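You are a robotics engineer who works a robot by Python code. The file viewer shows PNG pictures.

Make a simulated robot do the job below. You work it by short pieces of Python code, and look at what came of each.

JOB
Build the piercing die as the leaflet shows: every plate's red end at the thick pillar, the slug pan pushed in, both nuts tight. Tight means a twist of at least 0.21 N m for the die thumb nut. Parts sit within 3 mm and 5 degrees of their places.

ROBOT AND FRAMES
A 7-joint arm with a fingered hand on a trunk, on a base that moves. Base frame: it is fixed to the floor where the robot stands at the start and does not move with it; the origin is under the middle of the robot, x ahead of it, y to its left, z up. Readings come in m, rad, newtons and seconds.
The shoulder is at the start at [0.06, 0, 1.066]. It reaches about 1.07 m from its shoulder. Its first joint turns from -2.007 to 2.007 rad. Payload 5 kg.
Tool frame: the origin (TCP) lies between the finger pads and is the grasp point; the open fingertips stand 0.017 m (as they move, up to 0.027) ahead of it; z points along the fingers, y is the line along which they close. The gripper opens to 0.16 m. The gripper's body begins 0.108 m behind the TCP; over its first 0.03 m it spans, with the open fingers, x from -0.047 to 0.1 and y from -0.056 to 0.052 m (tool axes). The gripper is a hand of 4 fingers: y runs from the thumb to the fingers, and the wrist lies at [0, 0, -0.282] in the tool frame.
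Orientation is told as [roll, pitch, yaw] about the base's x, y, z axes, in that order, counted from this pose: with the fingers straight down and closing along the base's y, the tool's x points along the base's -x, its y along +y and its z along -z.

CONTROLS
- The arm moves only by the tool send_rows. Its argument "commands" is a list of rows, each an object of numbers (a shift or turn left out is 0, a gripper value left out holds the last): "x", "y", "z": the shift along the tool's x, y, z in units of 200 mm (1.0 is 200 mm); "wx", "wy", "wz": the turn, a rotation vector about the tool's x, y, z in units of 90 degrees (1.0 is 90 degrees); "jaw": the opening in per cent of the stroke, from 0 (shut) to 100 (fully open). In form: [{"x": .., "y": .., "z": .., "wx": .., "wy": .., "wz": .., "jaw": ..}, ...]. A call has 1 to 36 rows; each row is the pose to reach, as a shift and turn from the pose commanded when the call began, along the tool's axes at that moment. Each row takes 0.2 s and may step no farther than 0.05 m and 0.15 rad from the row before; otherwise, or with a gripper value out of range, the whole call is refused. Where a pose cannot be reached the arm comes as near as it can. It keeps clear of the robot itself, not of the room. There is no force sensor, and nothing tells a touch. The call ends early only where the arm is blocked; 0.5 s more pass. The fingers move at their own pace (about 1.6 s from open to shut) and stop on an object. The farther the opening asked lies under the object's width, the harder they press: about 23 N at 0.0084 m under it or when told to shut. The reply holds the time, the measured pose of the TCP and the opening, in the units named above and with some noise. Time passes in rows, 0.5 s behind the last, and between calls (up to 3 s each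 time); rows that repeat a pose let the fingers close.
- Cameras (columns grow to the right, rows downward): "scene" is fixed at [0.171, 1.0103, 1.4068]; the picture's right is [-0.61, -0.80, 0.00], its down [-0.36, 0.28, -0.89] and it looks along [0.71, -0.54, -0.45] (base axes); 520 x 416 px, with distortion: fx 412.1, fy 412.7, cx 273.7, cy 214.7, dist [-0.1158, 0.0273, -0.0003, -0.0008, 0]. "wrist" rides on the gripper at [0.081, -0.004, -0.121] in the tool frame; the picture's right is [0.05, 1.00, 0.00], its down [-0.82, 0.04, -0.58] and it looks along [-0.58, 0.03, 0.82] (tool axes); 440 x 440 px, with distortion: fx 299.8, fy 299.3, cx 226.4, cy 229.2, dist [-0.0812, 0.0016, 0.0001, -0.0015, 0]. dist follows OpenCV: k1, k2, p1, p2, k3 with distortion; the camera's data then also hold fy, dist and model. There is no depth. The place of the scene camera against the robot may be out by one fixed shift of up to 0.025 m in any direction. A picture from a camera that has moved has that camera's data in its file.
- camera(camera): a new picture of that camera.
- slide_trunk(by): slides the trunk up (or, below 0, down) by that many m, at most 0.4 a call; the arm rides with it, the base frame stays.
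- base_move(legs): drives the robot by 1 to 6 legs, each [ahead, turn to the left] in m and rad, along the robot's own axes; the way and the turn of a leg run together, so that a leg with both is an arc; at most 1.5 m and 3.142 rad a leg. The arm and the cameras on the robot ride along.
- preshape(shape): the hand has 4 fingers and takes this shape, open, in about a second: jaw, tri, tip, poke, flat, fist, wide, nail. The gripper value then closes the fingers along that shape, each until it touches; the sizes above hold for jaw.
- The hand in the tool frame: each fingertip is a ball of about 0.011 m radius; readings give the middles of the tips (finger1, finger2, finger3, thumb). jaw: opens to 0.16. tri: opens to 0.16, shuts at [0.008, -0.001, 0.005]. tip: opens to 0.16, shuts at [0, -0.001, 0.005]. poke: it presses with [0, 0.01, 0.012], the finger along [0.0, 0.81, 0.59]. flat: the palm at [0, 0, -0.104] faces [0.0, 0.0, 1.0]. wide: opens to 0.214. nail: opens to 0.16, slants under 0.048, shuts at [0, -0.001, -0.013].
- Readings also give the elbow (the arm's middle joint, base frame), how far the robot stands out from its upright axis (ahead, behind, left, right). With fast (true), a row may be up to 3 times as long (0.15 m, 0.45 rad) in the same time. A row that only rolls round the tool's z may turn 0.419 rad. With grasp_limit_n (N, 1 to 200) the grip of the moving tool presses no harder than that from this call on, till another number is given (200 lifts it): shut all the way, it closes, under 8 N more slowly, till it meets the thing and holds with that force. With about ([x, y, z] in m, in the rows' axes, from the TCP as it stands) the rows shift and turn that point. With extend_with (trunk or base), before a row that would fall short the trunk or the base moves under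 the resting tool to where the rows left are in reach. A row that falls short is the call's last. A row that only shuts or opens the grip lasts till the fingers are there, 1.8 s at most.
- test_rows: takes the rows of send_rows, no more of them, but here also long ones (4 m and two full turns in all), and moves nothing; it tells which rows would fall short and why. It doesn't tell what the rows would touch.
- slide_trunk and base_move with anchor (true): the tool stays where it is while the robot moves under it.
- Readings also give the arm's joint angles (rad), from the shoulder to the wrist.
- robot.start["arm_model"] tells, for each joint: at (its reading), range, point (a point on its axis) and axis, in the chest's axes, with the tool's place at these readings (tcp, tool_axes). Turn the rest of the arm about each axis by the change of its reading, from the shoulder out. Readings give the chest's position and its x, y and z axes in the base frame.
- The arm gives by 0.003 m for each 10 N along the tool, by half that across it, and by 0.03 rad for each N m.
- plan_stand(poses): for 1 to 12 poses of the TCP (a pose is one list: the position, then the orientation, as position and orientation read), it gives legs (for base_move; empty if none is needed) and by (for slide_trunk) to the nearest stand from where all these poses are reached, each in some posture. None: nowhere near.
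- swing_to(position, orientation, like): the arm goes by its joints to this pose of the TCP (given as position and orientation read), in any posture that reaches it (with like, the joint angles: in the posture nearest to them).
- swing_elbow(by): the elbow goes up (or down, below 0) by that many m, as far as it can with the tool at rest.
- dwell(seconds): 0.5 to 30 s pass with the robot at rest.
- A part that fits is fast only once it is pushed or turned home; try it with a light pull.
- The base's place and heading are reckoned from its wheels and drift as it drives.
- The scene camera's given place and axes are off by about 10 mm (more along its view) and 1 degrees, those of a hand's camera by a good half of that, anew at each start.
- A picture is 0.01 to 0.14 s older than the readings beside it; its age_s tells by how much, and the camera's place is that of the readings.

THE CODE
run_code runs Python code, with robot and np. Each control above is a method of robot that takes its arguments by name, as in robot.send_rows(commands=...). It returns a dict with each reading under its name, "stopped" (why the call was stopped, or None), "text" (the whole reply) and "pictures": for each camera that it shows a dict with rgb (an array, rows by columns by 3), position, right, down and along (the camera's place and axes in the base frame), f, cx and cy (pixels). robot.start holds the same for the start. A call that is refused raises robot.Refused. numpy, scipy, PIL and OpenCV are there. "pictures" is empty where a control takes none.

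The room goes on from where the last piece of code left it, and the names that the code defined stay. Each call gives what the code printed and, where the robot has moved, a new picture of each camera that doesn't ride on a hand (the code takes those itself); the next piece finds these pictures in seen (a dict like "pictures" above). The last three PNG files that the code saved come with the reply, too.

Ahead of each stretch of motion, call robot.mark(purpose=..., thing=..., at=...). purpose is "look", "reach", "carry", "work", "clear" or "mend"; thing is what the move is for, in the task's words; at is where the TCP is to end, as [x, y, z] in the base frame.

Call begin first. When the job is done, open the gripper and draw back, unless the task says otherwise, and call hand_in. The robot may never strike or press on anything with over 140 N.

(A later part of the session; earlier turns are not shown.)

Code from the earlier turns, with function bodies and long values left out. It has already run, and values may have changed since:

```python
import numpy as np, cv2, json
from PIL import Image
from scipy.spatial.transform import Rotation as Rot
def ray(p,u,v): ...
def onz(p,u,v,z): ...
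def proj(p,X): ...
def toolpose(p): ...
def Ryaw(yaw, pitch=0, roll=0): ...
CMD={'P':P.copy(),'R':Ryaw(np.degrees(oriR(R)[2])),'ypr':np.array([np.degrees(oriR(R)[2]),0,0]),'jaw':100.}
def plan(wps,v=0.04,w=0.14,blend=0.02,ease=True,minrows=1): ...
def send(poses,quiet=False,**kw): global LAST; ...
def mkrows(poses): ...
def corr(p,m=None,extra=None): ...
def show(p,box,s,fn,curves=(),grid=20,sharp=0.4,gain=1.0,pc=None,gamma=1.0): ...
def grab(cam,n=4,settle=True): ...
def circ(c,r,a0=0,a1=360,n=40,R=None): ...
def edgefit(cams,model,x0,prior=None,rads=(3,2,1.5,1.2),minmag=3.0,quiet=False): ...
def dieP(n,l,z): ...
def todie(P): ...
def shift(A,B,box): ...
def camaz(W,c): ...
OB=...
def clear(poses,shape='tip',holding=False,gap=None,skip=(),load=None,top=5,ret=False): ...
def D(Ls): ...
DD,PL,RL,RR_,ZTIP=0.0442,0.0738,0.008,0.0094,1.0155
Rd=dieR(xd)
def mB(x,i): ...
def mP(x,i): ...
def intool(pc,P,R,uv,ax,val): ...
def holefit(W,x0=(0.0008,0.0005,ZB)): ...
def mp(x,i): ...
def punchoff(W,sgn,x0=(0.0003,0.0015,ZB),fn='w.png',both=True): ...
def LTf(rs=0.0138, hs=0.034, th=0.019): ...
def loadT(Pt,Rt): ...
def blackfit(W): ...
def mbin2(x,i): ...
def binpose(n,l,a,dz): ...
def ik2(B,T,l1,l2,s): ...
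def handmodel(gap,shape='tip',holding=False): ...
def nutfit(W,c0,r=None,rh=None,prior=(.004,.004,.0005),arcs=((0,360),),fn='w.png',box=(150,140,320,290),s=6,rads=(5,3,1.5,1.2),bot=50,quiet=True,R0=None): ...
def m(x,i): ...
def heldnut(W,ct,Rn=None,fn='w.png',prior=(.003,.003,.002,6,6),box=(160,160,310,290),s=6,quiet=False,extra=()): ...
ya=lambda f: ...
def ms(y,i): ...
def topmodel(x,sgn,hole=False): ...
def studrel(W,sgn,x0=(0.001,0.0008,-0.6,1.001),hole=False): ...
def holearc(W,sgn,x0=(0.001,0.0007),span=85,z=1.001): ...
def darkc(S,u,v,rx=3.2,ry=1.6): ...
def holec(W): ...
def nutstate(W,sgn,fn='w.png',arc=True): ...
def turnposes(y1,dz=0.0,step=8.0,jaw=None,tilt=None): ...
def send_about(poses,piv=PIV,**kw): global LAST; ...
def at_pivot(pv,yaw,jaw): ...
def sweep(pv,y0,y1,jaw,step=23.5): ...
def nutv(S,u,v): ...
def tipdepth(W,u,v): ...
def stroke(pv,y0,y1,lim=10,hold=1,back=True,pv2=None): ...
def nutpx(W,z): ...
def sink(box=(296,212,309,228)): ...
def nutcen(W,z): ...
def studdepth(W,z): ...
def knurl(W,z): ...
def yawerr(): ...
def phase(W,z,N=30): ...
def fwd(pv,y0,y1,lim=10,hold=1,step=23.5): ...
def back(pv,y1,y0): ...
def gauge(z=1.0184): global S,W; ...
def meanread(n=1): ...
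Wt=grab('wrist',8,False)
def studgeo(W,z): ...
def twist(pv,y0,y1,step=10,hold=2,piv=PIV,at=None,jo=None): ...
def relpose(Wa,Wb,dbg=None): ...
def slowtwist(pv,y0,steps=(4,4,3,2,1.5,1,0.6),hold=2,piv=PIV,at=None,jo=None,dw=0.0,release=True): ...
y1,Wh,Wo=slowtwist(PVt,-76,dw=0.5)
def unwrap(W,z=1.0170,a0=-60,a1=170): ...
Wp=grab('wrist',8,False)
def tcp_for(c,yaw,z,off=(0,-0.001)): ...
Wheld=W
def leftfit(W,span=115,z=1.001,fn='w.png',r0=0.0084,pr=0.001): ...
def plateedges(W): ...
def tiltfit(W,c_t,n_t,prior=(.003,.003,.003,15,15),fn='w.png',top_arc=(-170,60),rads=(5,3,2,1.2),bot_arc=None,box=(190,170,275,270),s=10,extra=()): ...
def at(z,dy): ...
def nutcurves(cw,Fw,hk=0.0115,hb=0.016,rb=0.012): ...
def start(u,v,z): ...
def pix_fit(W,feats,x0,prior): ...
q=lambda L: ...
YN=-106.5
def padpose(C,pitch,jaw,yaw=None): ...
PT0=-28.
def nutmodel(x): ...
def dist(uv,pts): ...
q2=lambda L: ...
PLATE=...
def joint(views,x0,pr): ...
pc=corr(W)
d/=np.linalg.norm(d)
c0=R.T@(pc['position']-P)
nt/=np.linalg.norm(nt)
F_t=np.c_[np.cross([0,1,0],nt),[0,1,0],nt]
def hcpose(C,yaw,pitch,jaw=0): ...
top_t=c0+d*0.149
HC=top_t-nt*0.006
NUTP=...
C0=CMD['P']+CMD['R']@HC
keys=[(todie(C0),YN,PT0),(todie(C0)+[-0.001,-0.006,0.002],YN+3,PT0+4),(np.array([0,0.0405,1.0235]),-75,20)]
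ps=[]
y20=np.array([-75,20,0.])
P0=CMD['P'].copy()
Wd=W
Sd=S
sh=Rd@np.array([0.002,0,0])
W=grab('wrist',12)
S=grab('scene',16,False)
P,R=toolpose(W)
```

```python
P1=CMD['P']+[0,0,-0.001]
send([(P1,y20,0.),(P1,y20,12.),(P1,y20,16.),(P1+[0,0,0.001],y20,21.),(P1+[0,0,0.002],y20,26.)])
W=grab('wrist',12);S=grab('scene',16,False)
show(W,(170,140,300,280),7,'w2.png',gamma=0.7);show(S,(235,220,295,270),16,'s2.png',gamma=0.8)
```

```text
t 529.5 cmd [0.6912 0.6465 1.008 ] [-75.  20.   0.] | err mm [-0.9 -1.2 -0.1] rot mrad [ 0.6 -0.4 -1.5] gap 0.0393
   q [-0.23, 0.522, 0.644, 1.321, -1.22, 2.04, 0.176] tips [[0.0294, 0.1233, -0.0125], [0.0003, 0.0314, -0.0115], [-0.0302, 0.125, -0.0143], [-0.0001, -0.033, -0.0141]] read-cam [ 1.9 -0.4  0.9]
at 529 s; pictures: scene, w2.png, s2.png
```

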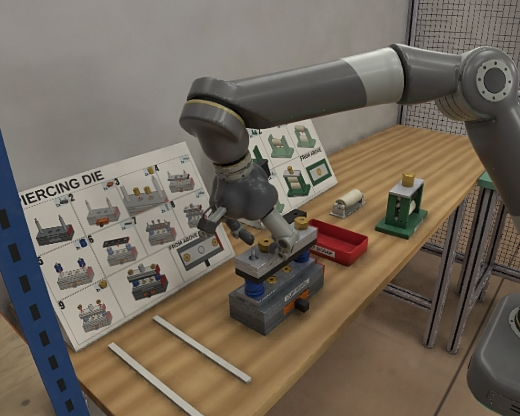

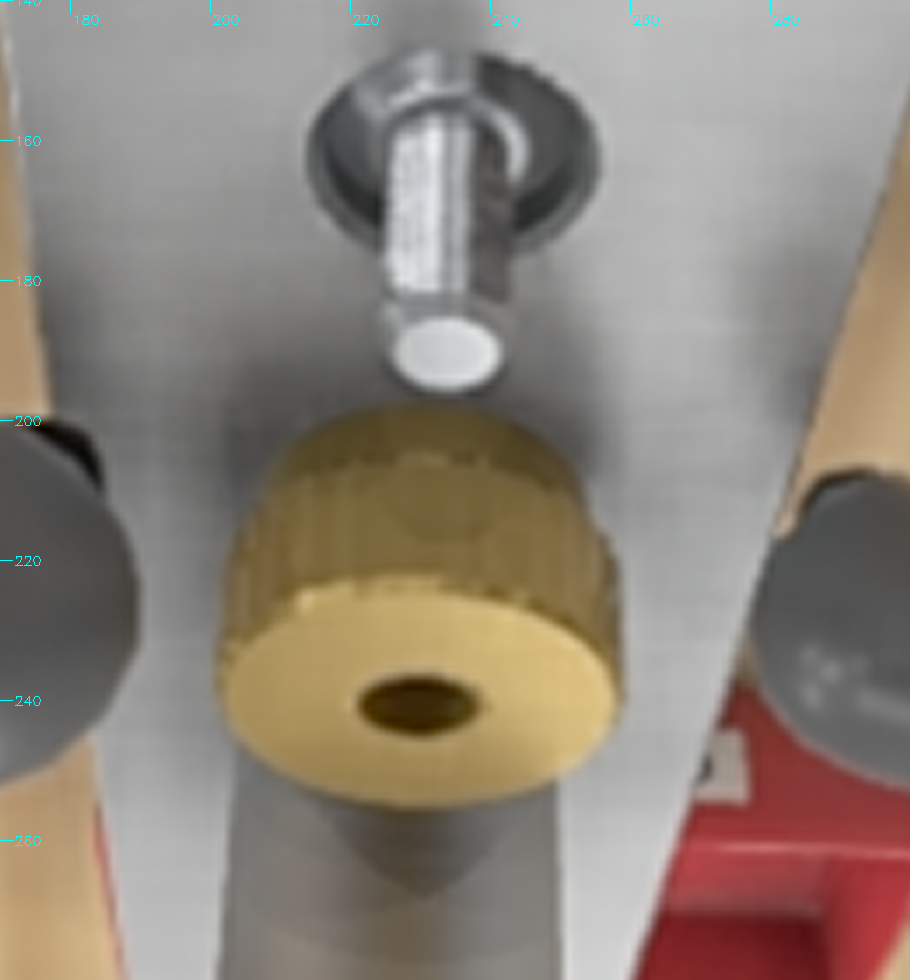

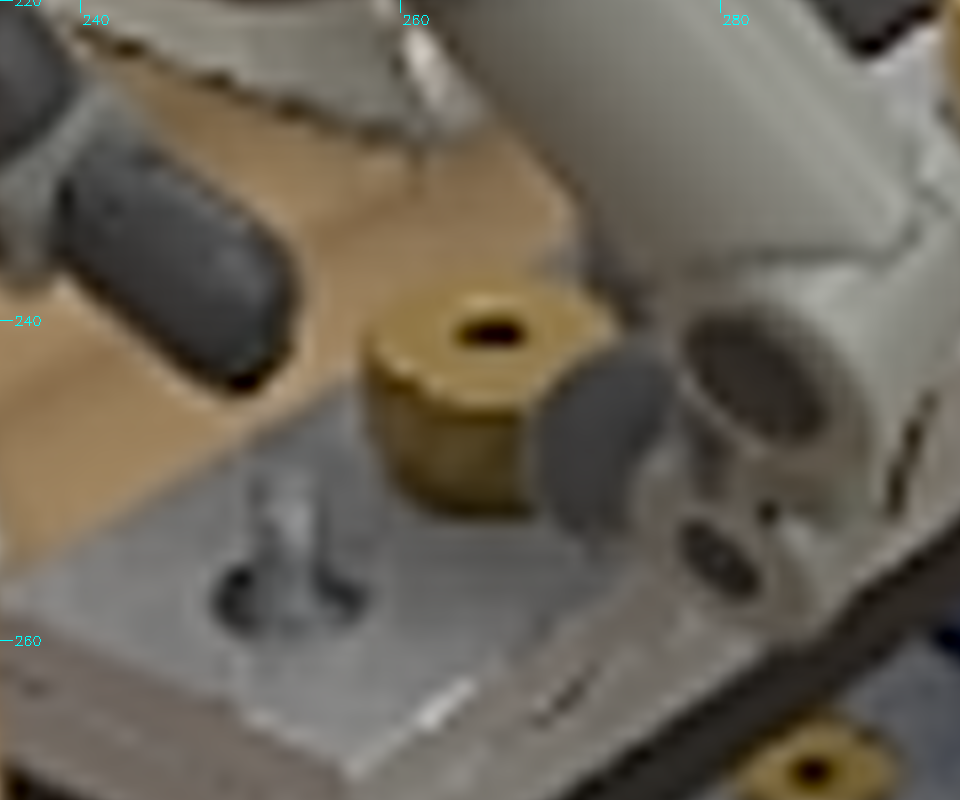

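```python
We=W;pc=corr(W)
c3=onz(pc,229.8,240.8,1.0190);st=onz(pc,233.6,190.6,1.0158);ph=onz(pc,234.7,162.5,1.001)
print('nut top',todie(c3),'stud top',todie(st),'plate hole',todie(ph))
G=tcp_for(c3.copy(),-75,1.0045,off=(0,-0.0012));G[:2]+=-0.5*(toolpose(W)[0]-CMD['P'])[:2]
ps=plan([(G,[-75,0],26)],v=0.01,w=0.09,ease=False)
OB['nut2']=('c',np.r_[todie(c3)[:2],1.010],0.015,0.009)
clear(ps,'nail',skip=('punchL','punchR'),top=4)
robot.mark(purpose='mend',thing='second thumb nut',at=[float(G[0]),float(G[1]),1.002])
send(ps)
W=grab('wrist',16);S=grab('scene',16,False);Wf=W
show(W,(170,120,300,280),6,'w2.png',gamma=0.8);show(S,(235,220,295,270),16,'s2.png',gamma=0.8)
```

```text
nut top [0.0006 0.0381 1.019 ] stud top [0.0004 0.0718 1.0158] plate hole [0.0006 0.0738 1.001 ]
clear: [('nut2', 4, 'thumb', 3), ('top', 5, 'thumb', 3), ('shank', 22, 'thumb', 3), ('pilL', 24, 'thumb', 0)] rows 4
t 530.7 cmd [0.6927 0.6388 1.0045] [-75.   0.   0.] | err mm [-0.9  1.4  0.3] rot mrad [ 1.   2.3 -4.4] gap 0.0398
   q [0.12, 0.393, 0.826, 1.513, -0.777, 1.63, 0.23] tips [[0.0303, 0.1217, -0.0131], [0.0003, 0.0314, -0.0115], [-0.0302, 0.125, -0.0143], [-0.0001, -0.033, -0.0141]] read-cam [ 1.9 -2.1  2.4]
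at 531 s; pictures: scene, w2.png, s2.png
```

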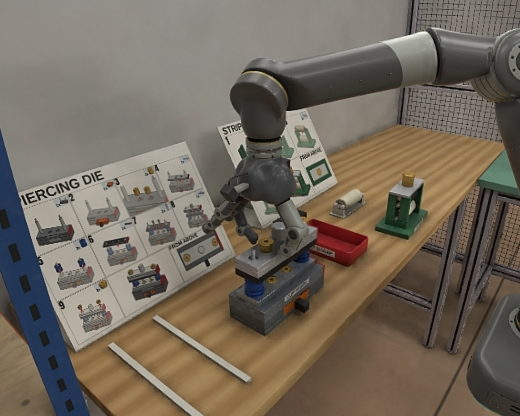

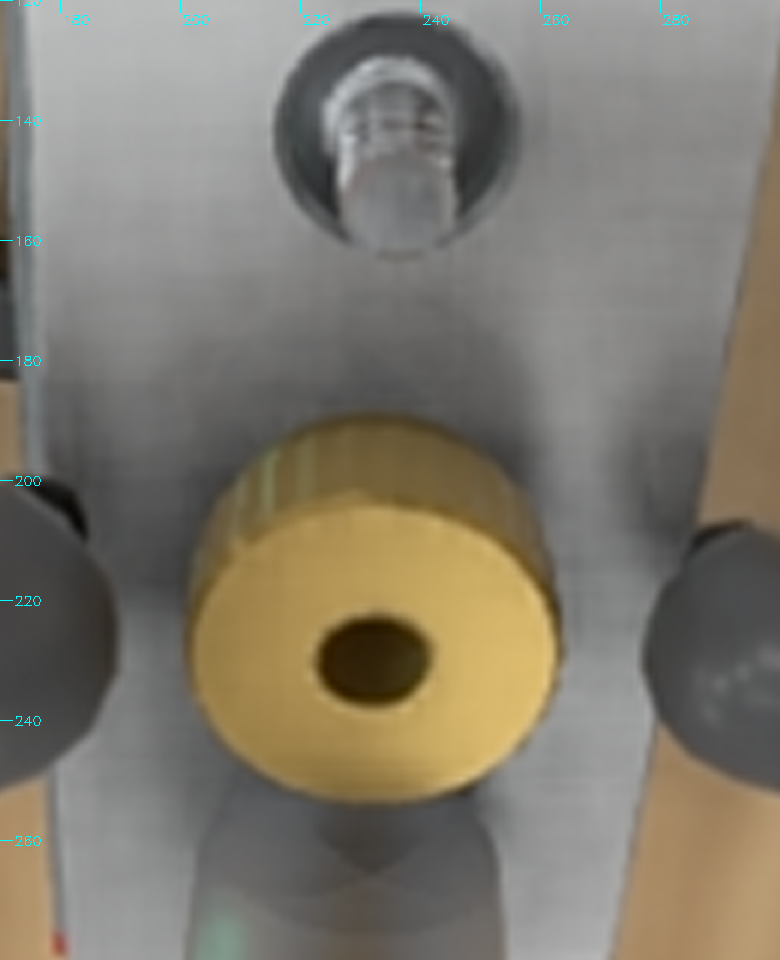

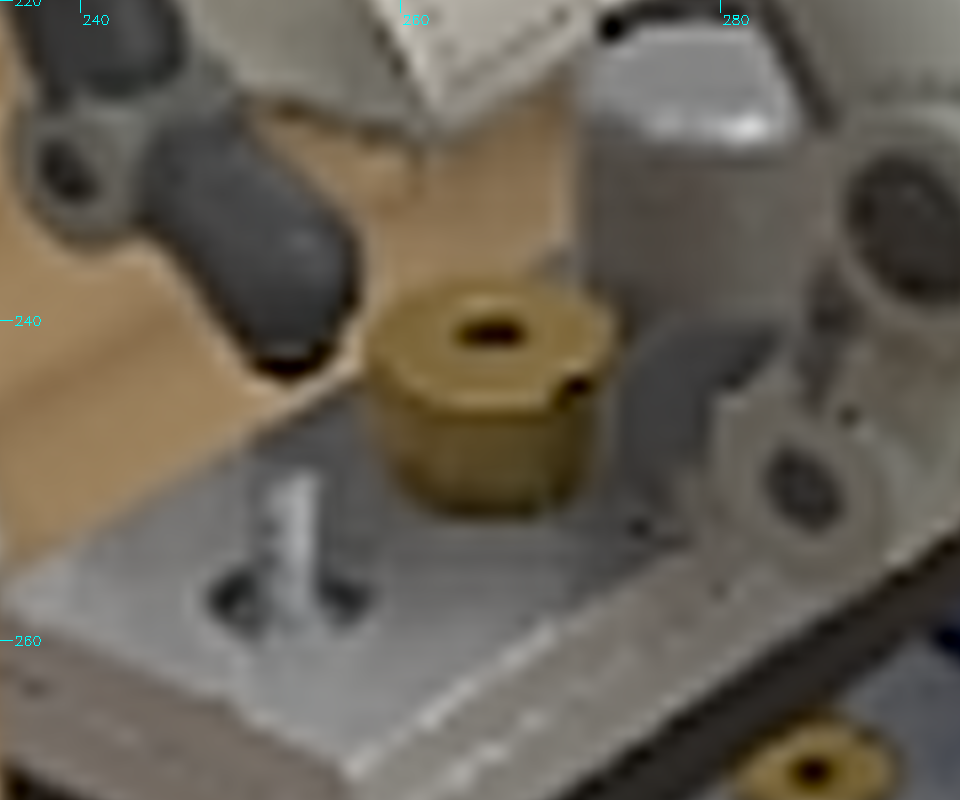

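```python
def fitcirc(W,c0,r,a=(0,360),pr=0.0008,rads=(2.5,1.5,1.0)):
    pc=corr(W);az=camaz(W,c0)
    x=edgefit([pc],lambda x,i:[circ(c0+np.r_[x[:2],0],x[2],az+a[0],az+a[1],40)],[0,0,r],prior=(.002,.002,pr),rads=rads,quiet=True)
    c=c0+np.r_[x[:2],0];return c,x[2],circ(c,x[2],az+a[0],az+a[1],40)
res={}
for nm,Wk,(n_,s_,p_) in (('e',We,((229.8,240.8),(233.6,190.6),(234.7,162.5))),('f',Wf,((232.3,230.0),(236.0,154.0),(236.2,142.2)))):
    pc=corr(Wk);cur=[]
    for k,px,z,r,a in(('nut',n_,1.019,0.0045,(0,360)),('nutO',n_,1.019,0.0141,(100,260)),('stud',s_,1.0175,0.0031,(0,360)),('ph',p_,1.001,0.009,(-125,125))):
        c,rr,cu=fitcirc(Wk,onz(pc,*px,z),r,a);cur.append(cu);res[nm,k]=c;print(nm,k,np.round(todie(c)*1000,2),round(rr*1000,2),np.round(proj(pc,c[None])[0],2))
    show(Wk,(190,115,280,265),7,'w_%s.png'%nm,cur,gamma=0.8)
for hs in(0.0158,0.0168,0.0178):
    for hn in(0.017,0.018,0.019):
        o=[]
        for nm,Wk in(('e',We),('f',Wf)):
            pc=corr(Wk);f=lambda k,z:todie(onz(pc,*proj(pc,res[nm,k][None])[0],z))[:2]*1000
            o+=[np.round(f('stud',1.001+hs)-f('ph',1.001),2),np.round(f('nut',1.001+hn)-f('ph',1.001),2)]
        print(hs,hn,*o)
```

```text
e nut [   0.61   38.05 1019.  ] 4.19 [229.79 240.87]
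e nutO [   0.63   37.75 1019.  ] 13.86 [229.81 241.2 ]
e stud [   0.4    73.73 1017.5 ] 2.99 [233.76 190.51]
e ph [   0.6    73.16 1001.  ] 9.23 [234.6 163.6]
f nut [   1.32   40.44 1019.  ] 4.37 [232.2  230.25]
f nutO [   1.28   40.15 1019.  ] 13.81 [232.08 230.76]
f stud [   1.12   76.96 1017.5 ] 3.67 [236.74 153.36]
f ph [   1.26   75.62 1001.  ] 9.22 [236.25 142.89]
0.0158 0.017 [-0.17 -0.21] [  0.06 -36.67] [-0.11  1.08] [  0.11 -35.88]
0.0158 0.018 [-0.17 -0.21] [  0.   -35.11] [-0.11  1.08] [  0.07 -35.18]
0.0158 0.019 [-0.17 -0.21] [ -0.05 -33.55] [-0.11  1.08] [  0.03 -34.47]
0.0168 0.017 [-0.22  0.89] [  0.06 -36.67] [-0.15  1.46] [  0.11 -35.88]
0.0168 0.018 [-0.22  0.89] [  0.   -35.11] [-0.15  1.46] [  0.07 -35.18]
0.0168 0.019 [-0.22  0.89] [ -0.05 -33.55] [-0.15  1.46] [  0.03 -34.47]
0.0178 0.017 [-0.28  1.99] [  0.06 -36.67] [-0.19  1.84] [  0.11 -35.88]
0.0178 0.018 [-0.28  1.99] [  0.   -35.11] [-0.19  1.84] [  0.07 -35.18]
0.0178 0.019 [-0.28  1.99] [ -0.05 -33.55] [-0.19  1.84] [  0.03 -34.47]
at 531 s; pictures: w_e.png, w_f.png
```

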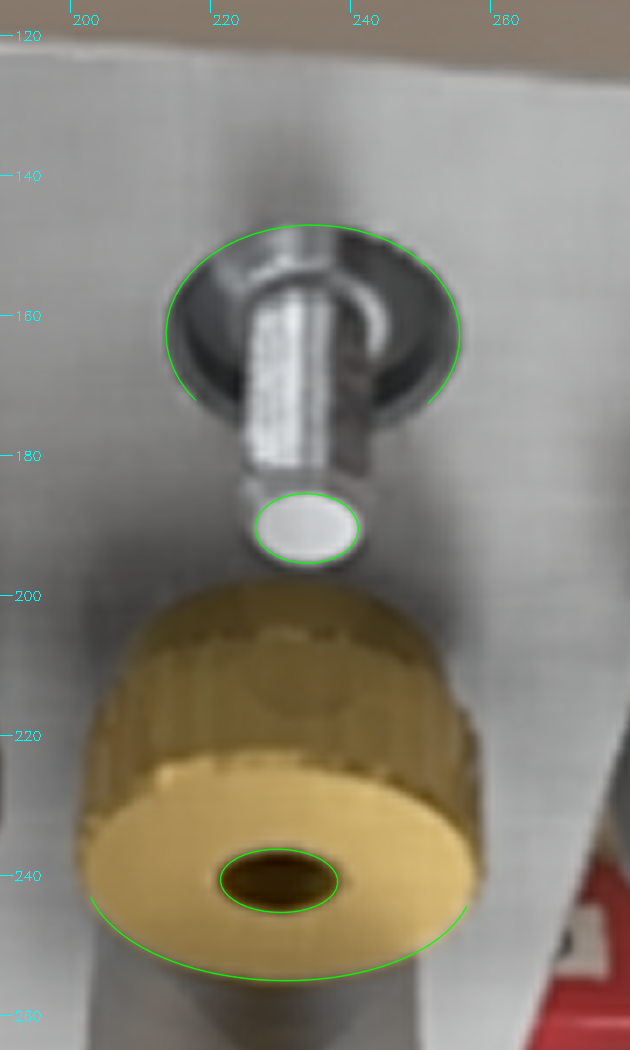

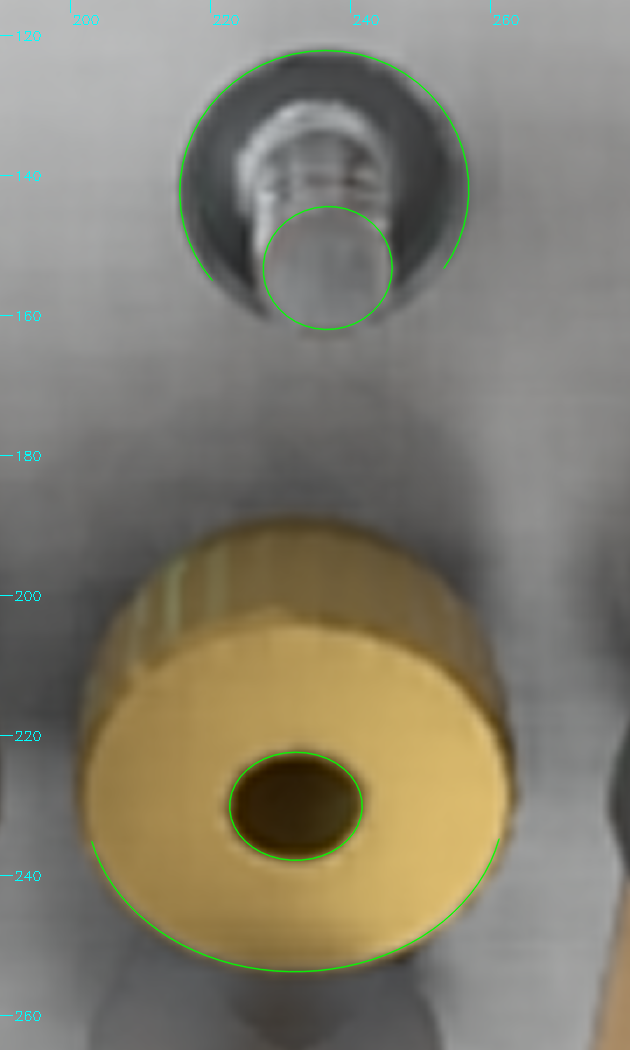

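```python
P,R=toolpose(Wf);ctn=R.T@((res['f','nut']+res['f','nutO'])/2-P);print('nut top in tool',ctn*1000)
y75=np.array([-75,0,0.])
G=CMD['P']+CMD['R']@np.array([ctn[0],ctn[1]+0.0012,0]);G[2]=CMD['P'][2]-0.0025
send([((G+CMD['P'])/2,y75,24.),(G,y75,22.),(G,y75,22.),(G,y75,0.),(G,y75,0.)],grasp_limit_n=12)
W=grab('wrist',16);S=grab('scene',16,False);Wg=W;pc=corr(W);P,R=toolpose(W)
cur=[]
for k,c0,r,a in(('nut',P+R@np.array([0,-0.0012,-0.0165]),0.0044,(0,360)),('stud',res['f','stud'],0.0037,(0,360)),('ph',res['f','ph'],0.0092,(-125,125))):
    if k=='nut': c0=onz(pc,*proj(pc,c0[None])[0],1.019)
    c,rr,cu=fitcirc(W,c0,r,a,rads=(5,3,1.5,1.0));cur.append(cu);res['g',k]=c;print(k,np.round(todie(c)*1000,2),round(rr*1000,2),np.round(proj(pc,c[None])[0],2),'tool',np.round(R.T@(c-P)*1000,2))
show(W,(170,110,300,280),6,'w2.png',cur,gamma=0.8);show(S,(235,220,295,270),16,'s2.png',gamma=0.8)
```

```text
nut top in tool [  0.1794  -0.6465 -14.2298]
t 533.0 cmd [0.6932 0.6391 1.002 ] [-75.   0.   0.] | err mm [-1.3 -1.   0.9] rot mrad [ 0.7  2.4 -5.6] gap 0.0195
   q [0.119, 0.396, 0.824, 1.513, -0.777, 1.627, 0.234] tips [[0.0302, 0.1045, 0.0017], [0.0003, 0.0186, -0.0135], [-0.0298, 0.1084, -0.002], [0.0004, -0.0232, -0.0156]] read-cam [ 2.6 -0.5  1.2]
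nut [  -0.25   38.51 1019.  ] 4.4 [229.76 232.37] tool [  0.4   -1.76 -16.11]
stud [  -0.12   76.11 1017.5 ] 4.05 [234.88 152.17] tool [ 38.    -1.9  -14.56]
ph [   0.34   73.58 1001.  ] 9.2 [235.16 144.28] tool [35.46 -1.39  1.94]
at 533 s; pictures: scene, w2.png, s2.png
```

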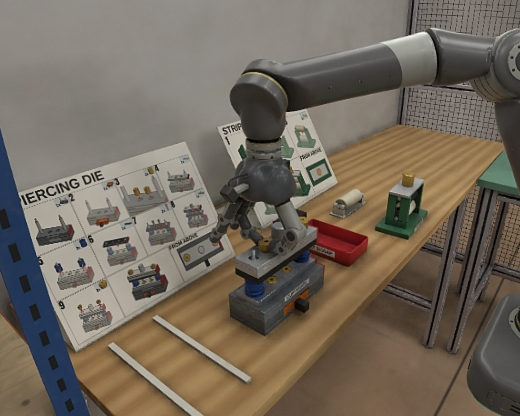

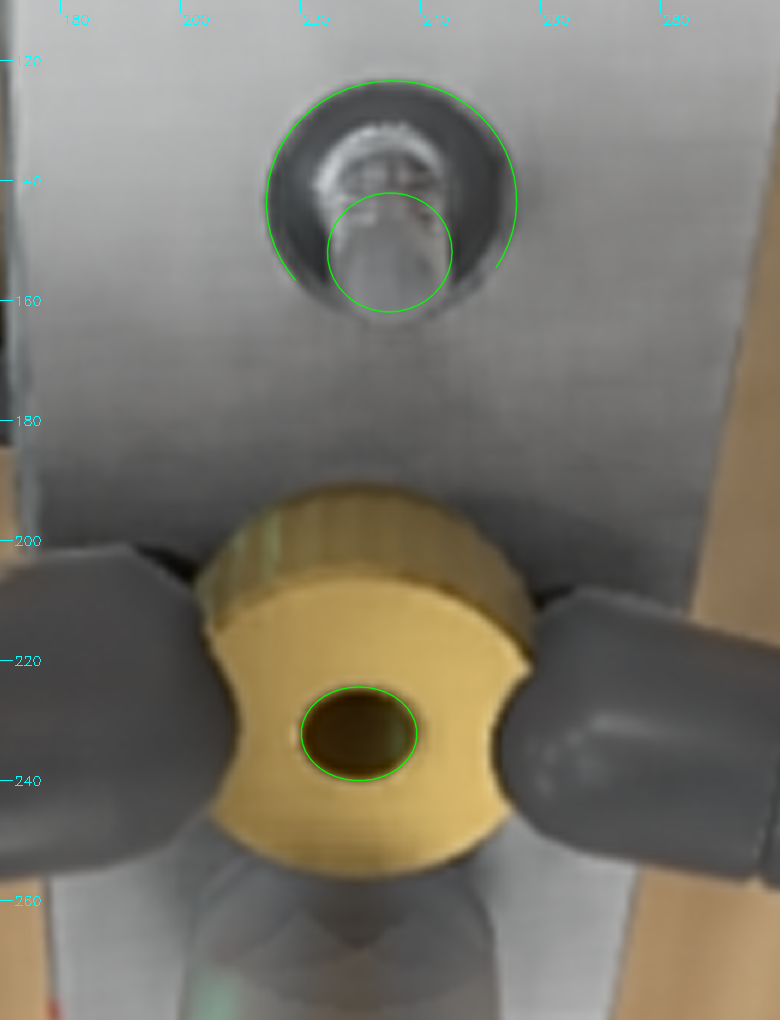

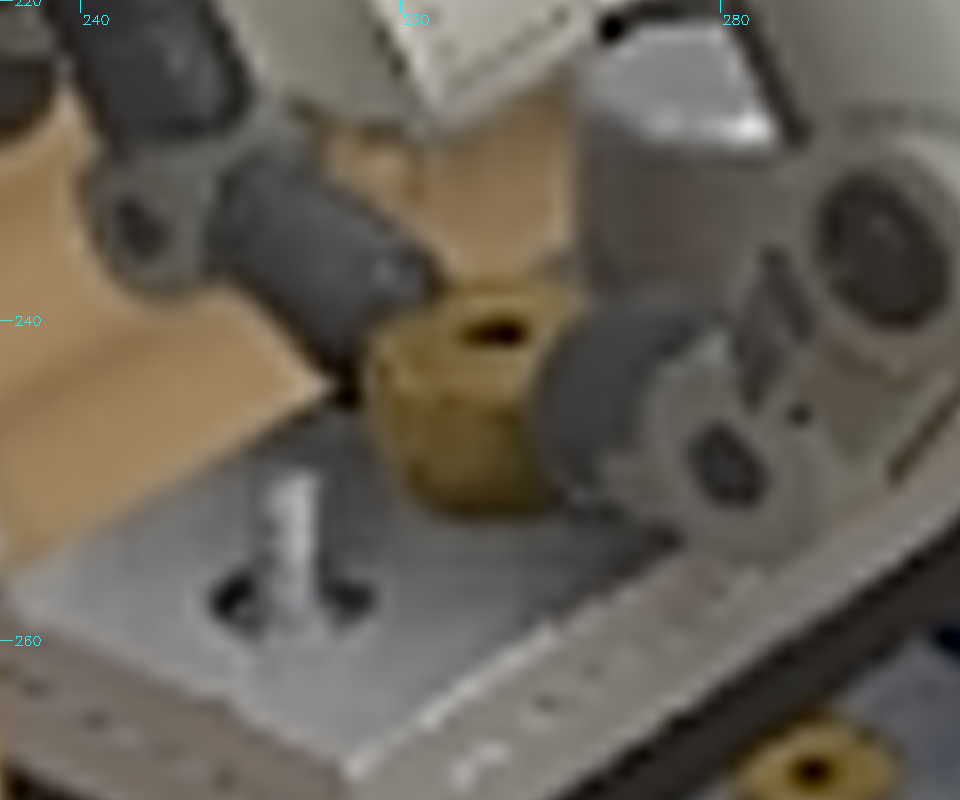

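```python
def nutsize(W,px,fn=None):
    P,R=toolpose(W);pc=corr(W);z=(P+R@np.array([0,0,-0.0153]))[2];c0=onz(pc,*px,z);az=camaz(W,c0)
    def m(x,i):
        c=c0+np.r_[x[:2],0];return [circ(c,x[2],n=30),circ(c,x[3],az+135,az+225,30)]
    x=edgefit([pc],m,[0,0,0.0045,0.0141],prior=(.002,.002,.001,.002),rads=(2.5,1.5,1.0),quiet=True)
    c=c0+np.r_[x[:2],0]
    m2=lambda y,i:[circ(c-[0,0,0.012],y[0],az-40,az+40,30)]
    y=edgefit([pc],m2,[0.0149],prior=(.002,),rads=(2.5,1.5,1.0),quiet=True)
    im=show(W,(185,175,280,270),4,None,m(x,0)+m2(y,0),gamma=0.8)
    return np.round([x[2]*1000,x[3]*1000,y[0]*1000],2),np.round(proj(pc,c[None])[0],1),round(P[2],4),im
ims=[]
for nm,Wk,px in(('bench grasp',Wheld,(231.2,231.5)),('nut1 twist a',Wt,(232,234)),('nut1 twist b',Wh,(230.3,228)),('nut1 pull',Wp,(230,227.5)),('nut1 open',Wo,(231.3,230.5)),('now open',Wf,(232.2,230.2)),('now',Wg,(229.8,232.4))):
    o=nutsize(Wk,px);print(nm,o[:3]);ims.append(o[3])
ims.append(ims[-1]*0);Image.fromarray(np.vstack([np.hstack(ims[:4]),np.hstack(ims[4:])])).save('w.png')
```

```text
bench grasp (array([ 4.37, 14.21, 15.26]), array([231.1, 231.5]), np.float64(0.9046))
nut1 twist a (array([ 4.53, 14.49, 14.48]), array([232., 234.]), np.float64(1.0011))
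nut1 twist b (array([ 4.46, 14.45, 15.45]), array([230.2, 228.2]), np.float64(1.0014))
nut1 pull (array([ 4.35, 14.05, 14.93]), array([230.1, 228.1]), np.float64(1.0042))
nut1 open (array([ 4.44, 14.4 , 15.37]), array([231.4, 230.6]), np.float64(1.0029))
now open (array([ 4.33, 13.94, 15.09]), array([232.2, 230.2]), np.float64(1.0048))
now (array([ 4.43, 14.18, 15.46]), array([229.7, 232.4]), np.float64(1.0029))
at 533 s; pictures: w.png
```

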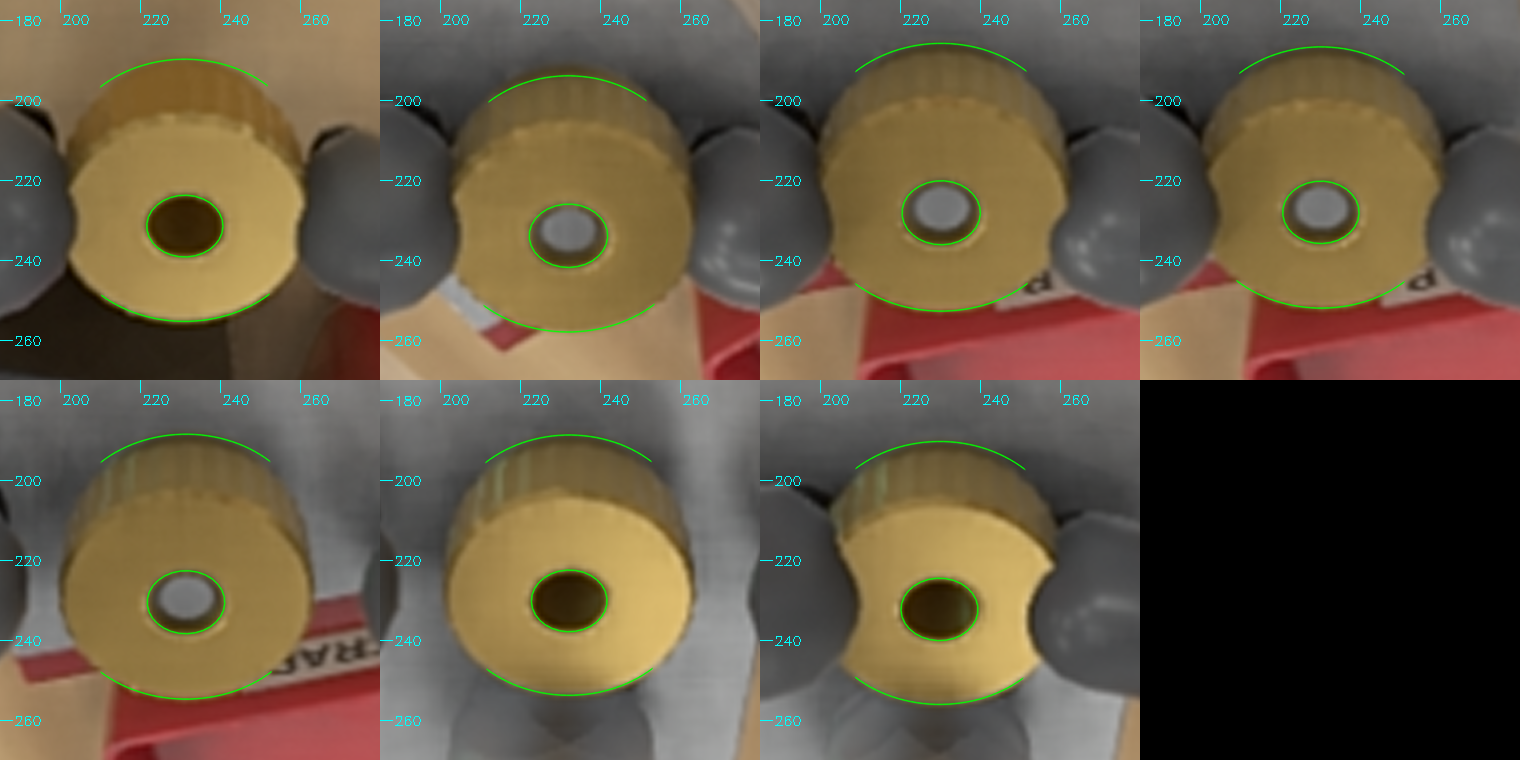

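```python
G=CMD['P']+CMD['R']@np.array([0,-0.0003,0]);G0=G.copy();G[2]-=0.003
send([(G0,y75,22.),((G0+G)/2,y75,22.),(G,y75,22.),(G,y75,21.),(G,y75,0.),(G,y75,0.)],grasp_limit_n=10)
W=grab('wrist',16);S=grab('scene',16,False);Wg=W
o=nutsize(W,(230.5,235.5));print(o[:3])
show(W,(170,110,300,280),6,'w2.png',gamma=0.8);show(S,(235,220,295,270),16,'s2.png',gamma=0.8)
```

```text
t 535.7 cmd [0.6929 0.639  0.999 ] [-75.   0.   0.] | err mm [ 0.8 -0.9 -0.1] rot mrad [-0.5  2.6 -4.6] gap 0.026
   q [0.122, 0.396, 0.824, 1.524, -0.771, 1.616, 0.236] tips [[0.0305, 0.119, -0.0103], [0.0003, 0.0217, -0.0134], [-0.0295, 0.1204, -0.012], [-0.0007, -0.0244, -0.0149]] read-cam [-0.4 -1.7  2.3]
(array([ 4.54, 14.64, 14.76]), array([231.7, 235.4]), np.float64(0.9989))
at 536 s; pictures: scene, w2.png, s2.png
```

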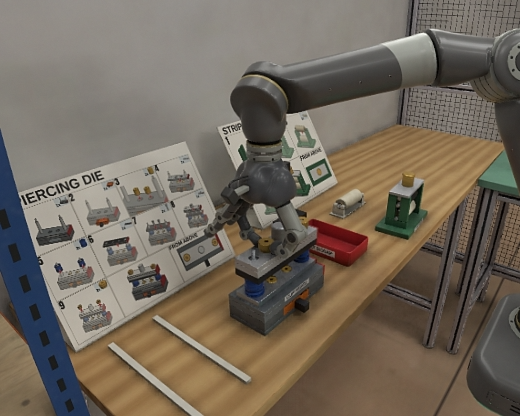

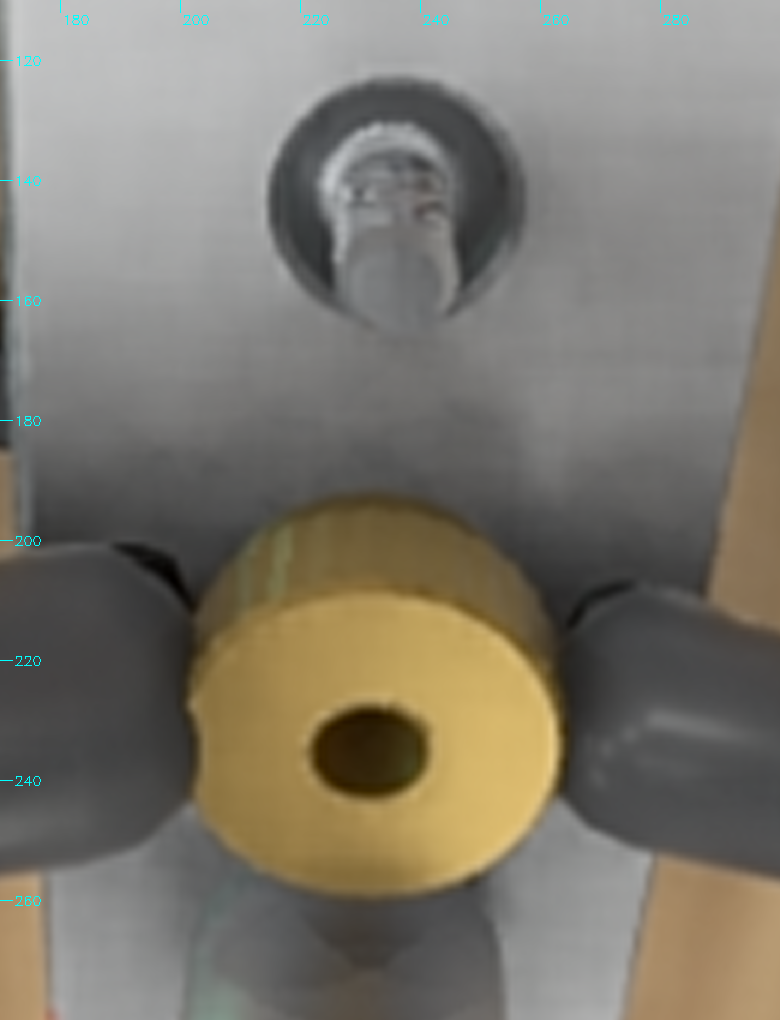

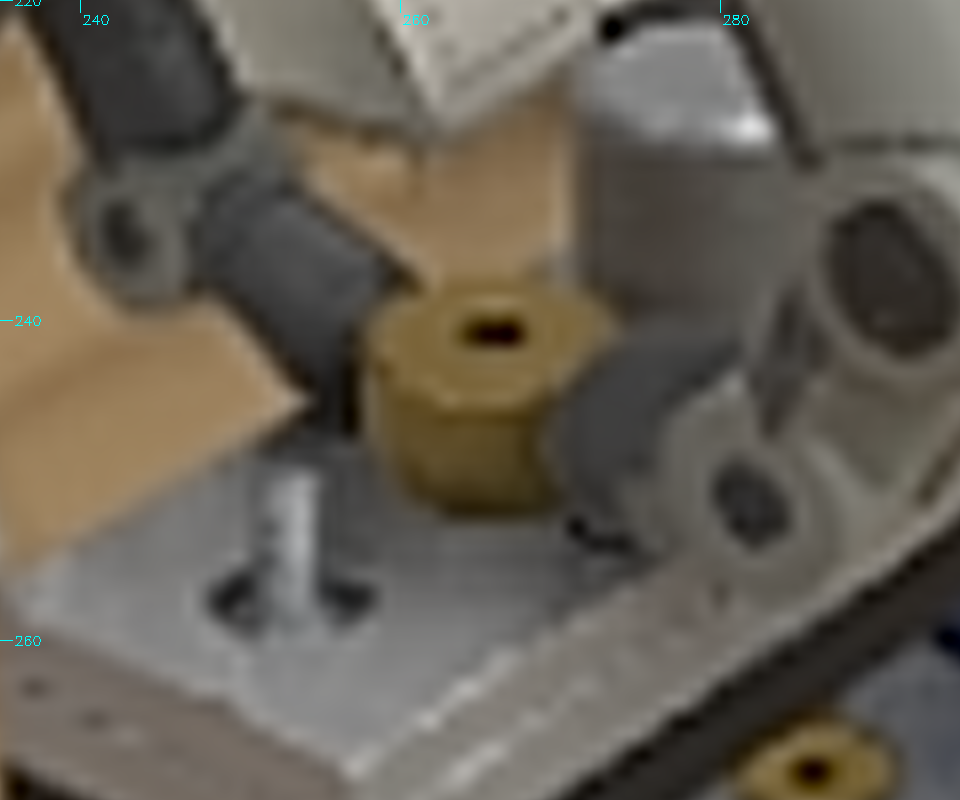

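```python
def pmodel(x,g,parts):
    Ro=Rot.from_euler('z',x[3],degrees=True).as_matrix();c=np.array([x[0],x[1]+PL,1.001+x[2]])
    L=lambda a,b,n=25:c+np.linspace(np.array(a,float),np.array(b,float),n)@Ro.T
    o=[]
    if 'near' in parts:o.append(L([-g[0],parts['near'][0],0],[-g[0],parts['near'][1],0]))
    if 'far' in parts:o.append(L([g[1],parts['far'][0],0],[g[1],parts['far'][1],0]))
    if 'end' in parts:o.append(L([-0.024,g[2],0],[0.024,g[2],0]))
    if 'ph' in parts:o.append(circ(c,g[3],90-parts['ph'],90+parts['ph'],40))
    return D(o)
PG=dict(near=(-0.018,0.017),far=(-0.018,0.017),end=1,ph=125)
xg=edgefit([corr(Wf)],lambda x,i:pmodel([x[0],x[1],0,x[2]],x[3:7],PG),[0.0013,0.0018,0,0.0274,0.0274,0.020,0.0092],prior=(.002,.002,1,.001,.001,.001,.001),rads=(3,2,1.2),quiet=True)
GP=xg[3:7];print(xg)
show(Wf,(150,70,320,220),6,'w.png',pmodel([xg[0],xg[1],0,xg[2]],GP,PG))
def platepose(W,parts=PG,x0=(0.0005,0.0005,-0.001,0),fn=None,box=(150,70,320,270),rads=(5,3,2,1.2)):
    x=edgefit([corr(W)],lambda x,i:pmodel(x,GP,parts),list(x0),prior=(.003,.003,.003,1),rads=rads,quiet=True)
    if fn: show(W,box,5,fn,pmodel(x,GP,parts),gamma=0.85)
    return x
for nm,Wk in(('e',We),('f',Wf),('g',Wg)): print(nm,np.round(platepose(Wk,fn='w2.png')*[1000,1000,1000,1],2))
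xp=platepose(Wg);pc=corr(Wg);P,R=toolpose(Wg)
topw=onz(pc,231.7,235.4,1.019+xp[2]);NT=R.T@(topw-P);NB=R.T@(topw-[0,0,0.018]-P)
SOFF=np.array([-0.0002,0.0010])
def studw(xp): return dieP(xp[0]+SOFF[0],PL+xp[1]+SOFF[1],1.018+xp[2])
print('nut top in tool',NT*1000,'to stud (die)',(studw(xp)-(P+R@NB))@Rd*1000)
```

```text
[ 0.0013  0.0018 -0.6228  0.0275  0.0273  0.0205  0.0092]
e [ 0.55 -0.38  0.2  -0.37]
f [ 1.26  1.82 -0.   -0.62]
g [ 2.28  0.42 -0.73 -0.56]
nut top in tool [  1.1492  -0.9285 -19.3893] to stud (die) [-0.2142 36.4203 17.    ]
at 536 s; pictures: w.png, w2.png
```

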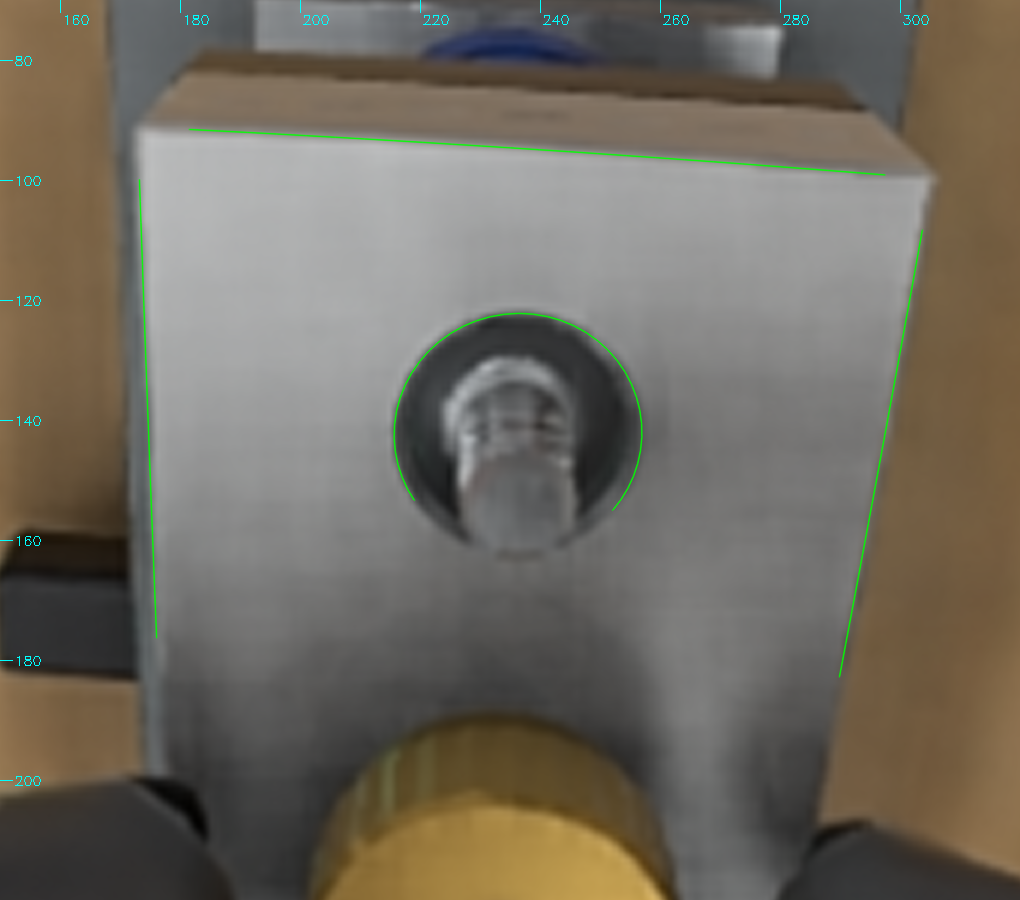

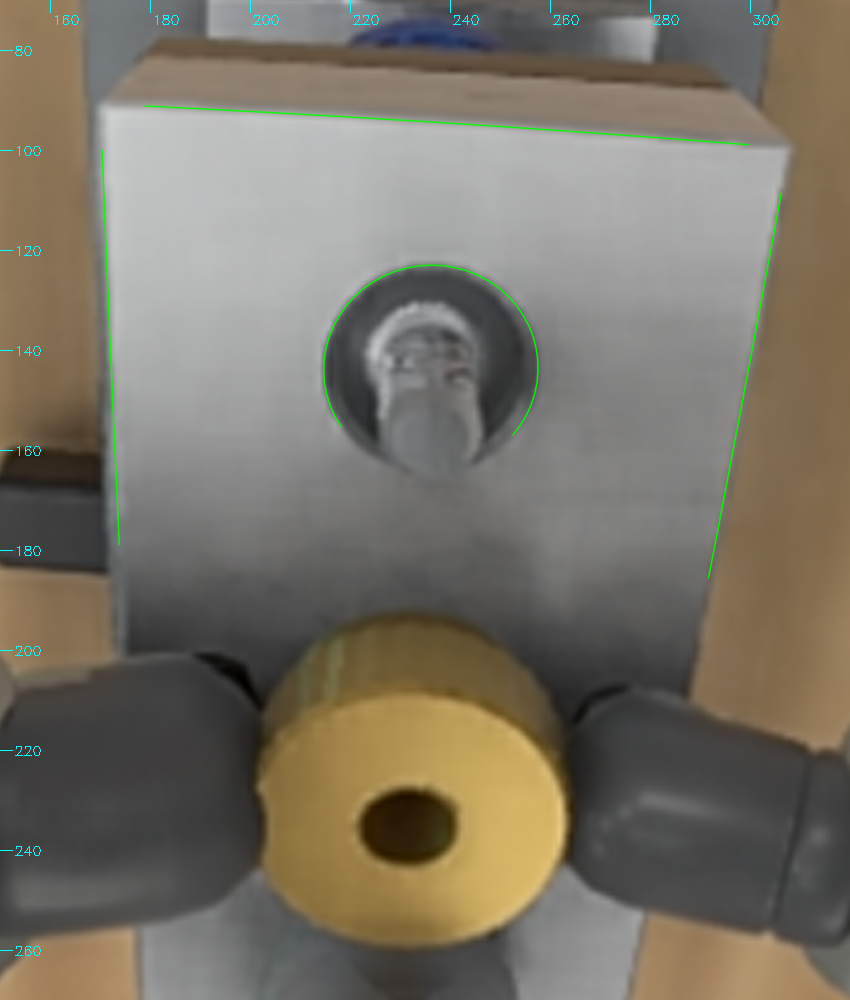

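```python
G=CMD['P'].copy();dv=Rd@np.array([-0.0002,0.0364,0])
robot.mark(purpose='carry',thing='second thumb nut',at=[float(v) for v in G+dv+[0,0,0.006]])
ps=[(G+[0,0,0.004],y75,0.),(G+[0,0,0.011],y75,0.),(G+dv*0.08+[0,0,0.019],y75,0.),(G+dv*0.3+[0,0,0.024],y75,0.),(G+dv*0.6+[0,0,0.025],y75,0.),(G+dv*0.86+[0,0,0.024],y75,0.),(G+dv*0.98+[0,0,0.022],y75,0.),(G+dv+[0,0,0.0205],y75,0.)]
send(ps)
def align(W,parts,fn='w2.png'):
    P,R=toolpose(W);xp=platepose(W,parts);o=nutsize(W,(231.7,235.4))
    # nut: along the ray through its hole, at the distance its size gives
    pc=corr(W);d=ray(pc,*o[1]);d=d/np.linalg.norm(d);top=pc['position']+d*DREF*SREF/o[0][1]
    top2=pc['position']+d*DREF
    v=(studw(xp)-(top+R@(NB-NT)))@Rd*1000;v2=(studw(xp)-(top2+R@(NB-NT)))@Rd*1000
    print('plate',np.round(xp*[1000,1000,1000,1],2),'nut',o[:2],'| to stud',np.round(v,2),'(same distance:',np.round(v2,2),')')
    if fn: show(W,(150,130,320,280),6,fn,pmodel(xp,GP,parts)+[(circ(studw(xp)-[0,0,0.012],0.004),(255,0,0))],gamma=0.85)
    return v,v2
DREF=np.linalg.norm(topw-corr(Wg)['position']);SREF=14.64
W=grab('wrist',16);S=grab('scene',16,False)
v=align(W,dict(near=(0.002,0.018),far=(0.002,0.018),end=1,ph=60));show(S,(225,220,285,270),16,'s2.png',gamma=0.8)
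```

```text
t 537.8 cmd [0.6832 0.6741 1.0195] [-75.   0.   0.] | err mm [ 0.3 -0.3 -0.6] rot mrad [-0.2  3.1 -4.2] gap 0.0183
   q [0.017, 0.44, 0.806, 1.412, -0.834, 1.71, 0.258] tips [[0.0297, 0.0943, 0.0039], [-0.0003, 0.0185, -0.0119], [-0.0292, 0.0935, 0.0041], [0.0001, -0.0231, -0.014]] read-cam [ 1.5 -1.6  0.6]
plate [ 0.93  1.22  0.18 -1.33] nut (array([ 4.73, 14.17, 15.76]), array([233.6, 236. ])) | to stud [-2.13  2.88  1.26] (same distance: [-1.95  0.25 -2.31] )
at 538 s; pictures: scene, w2.png, s2.png
```

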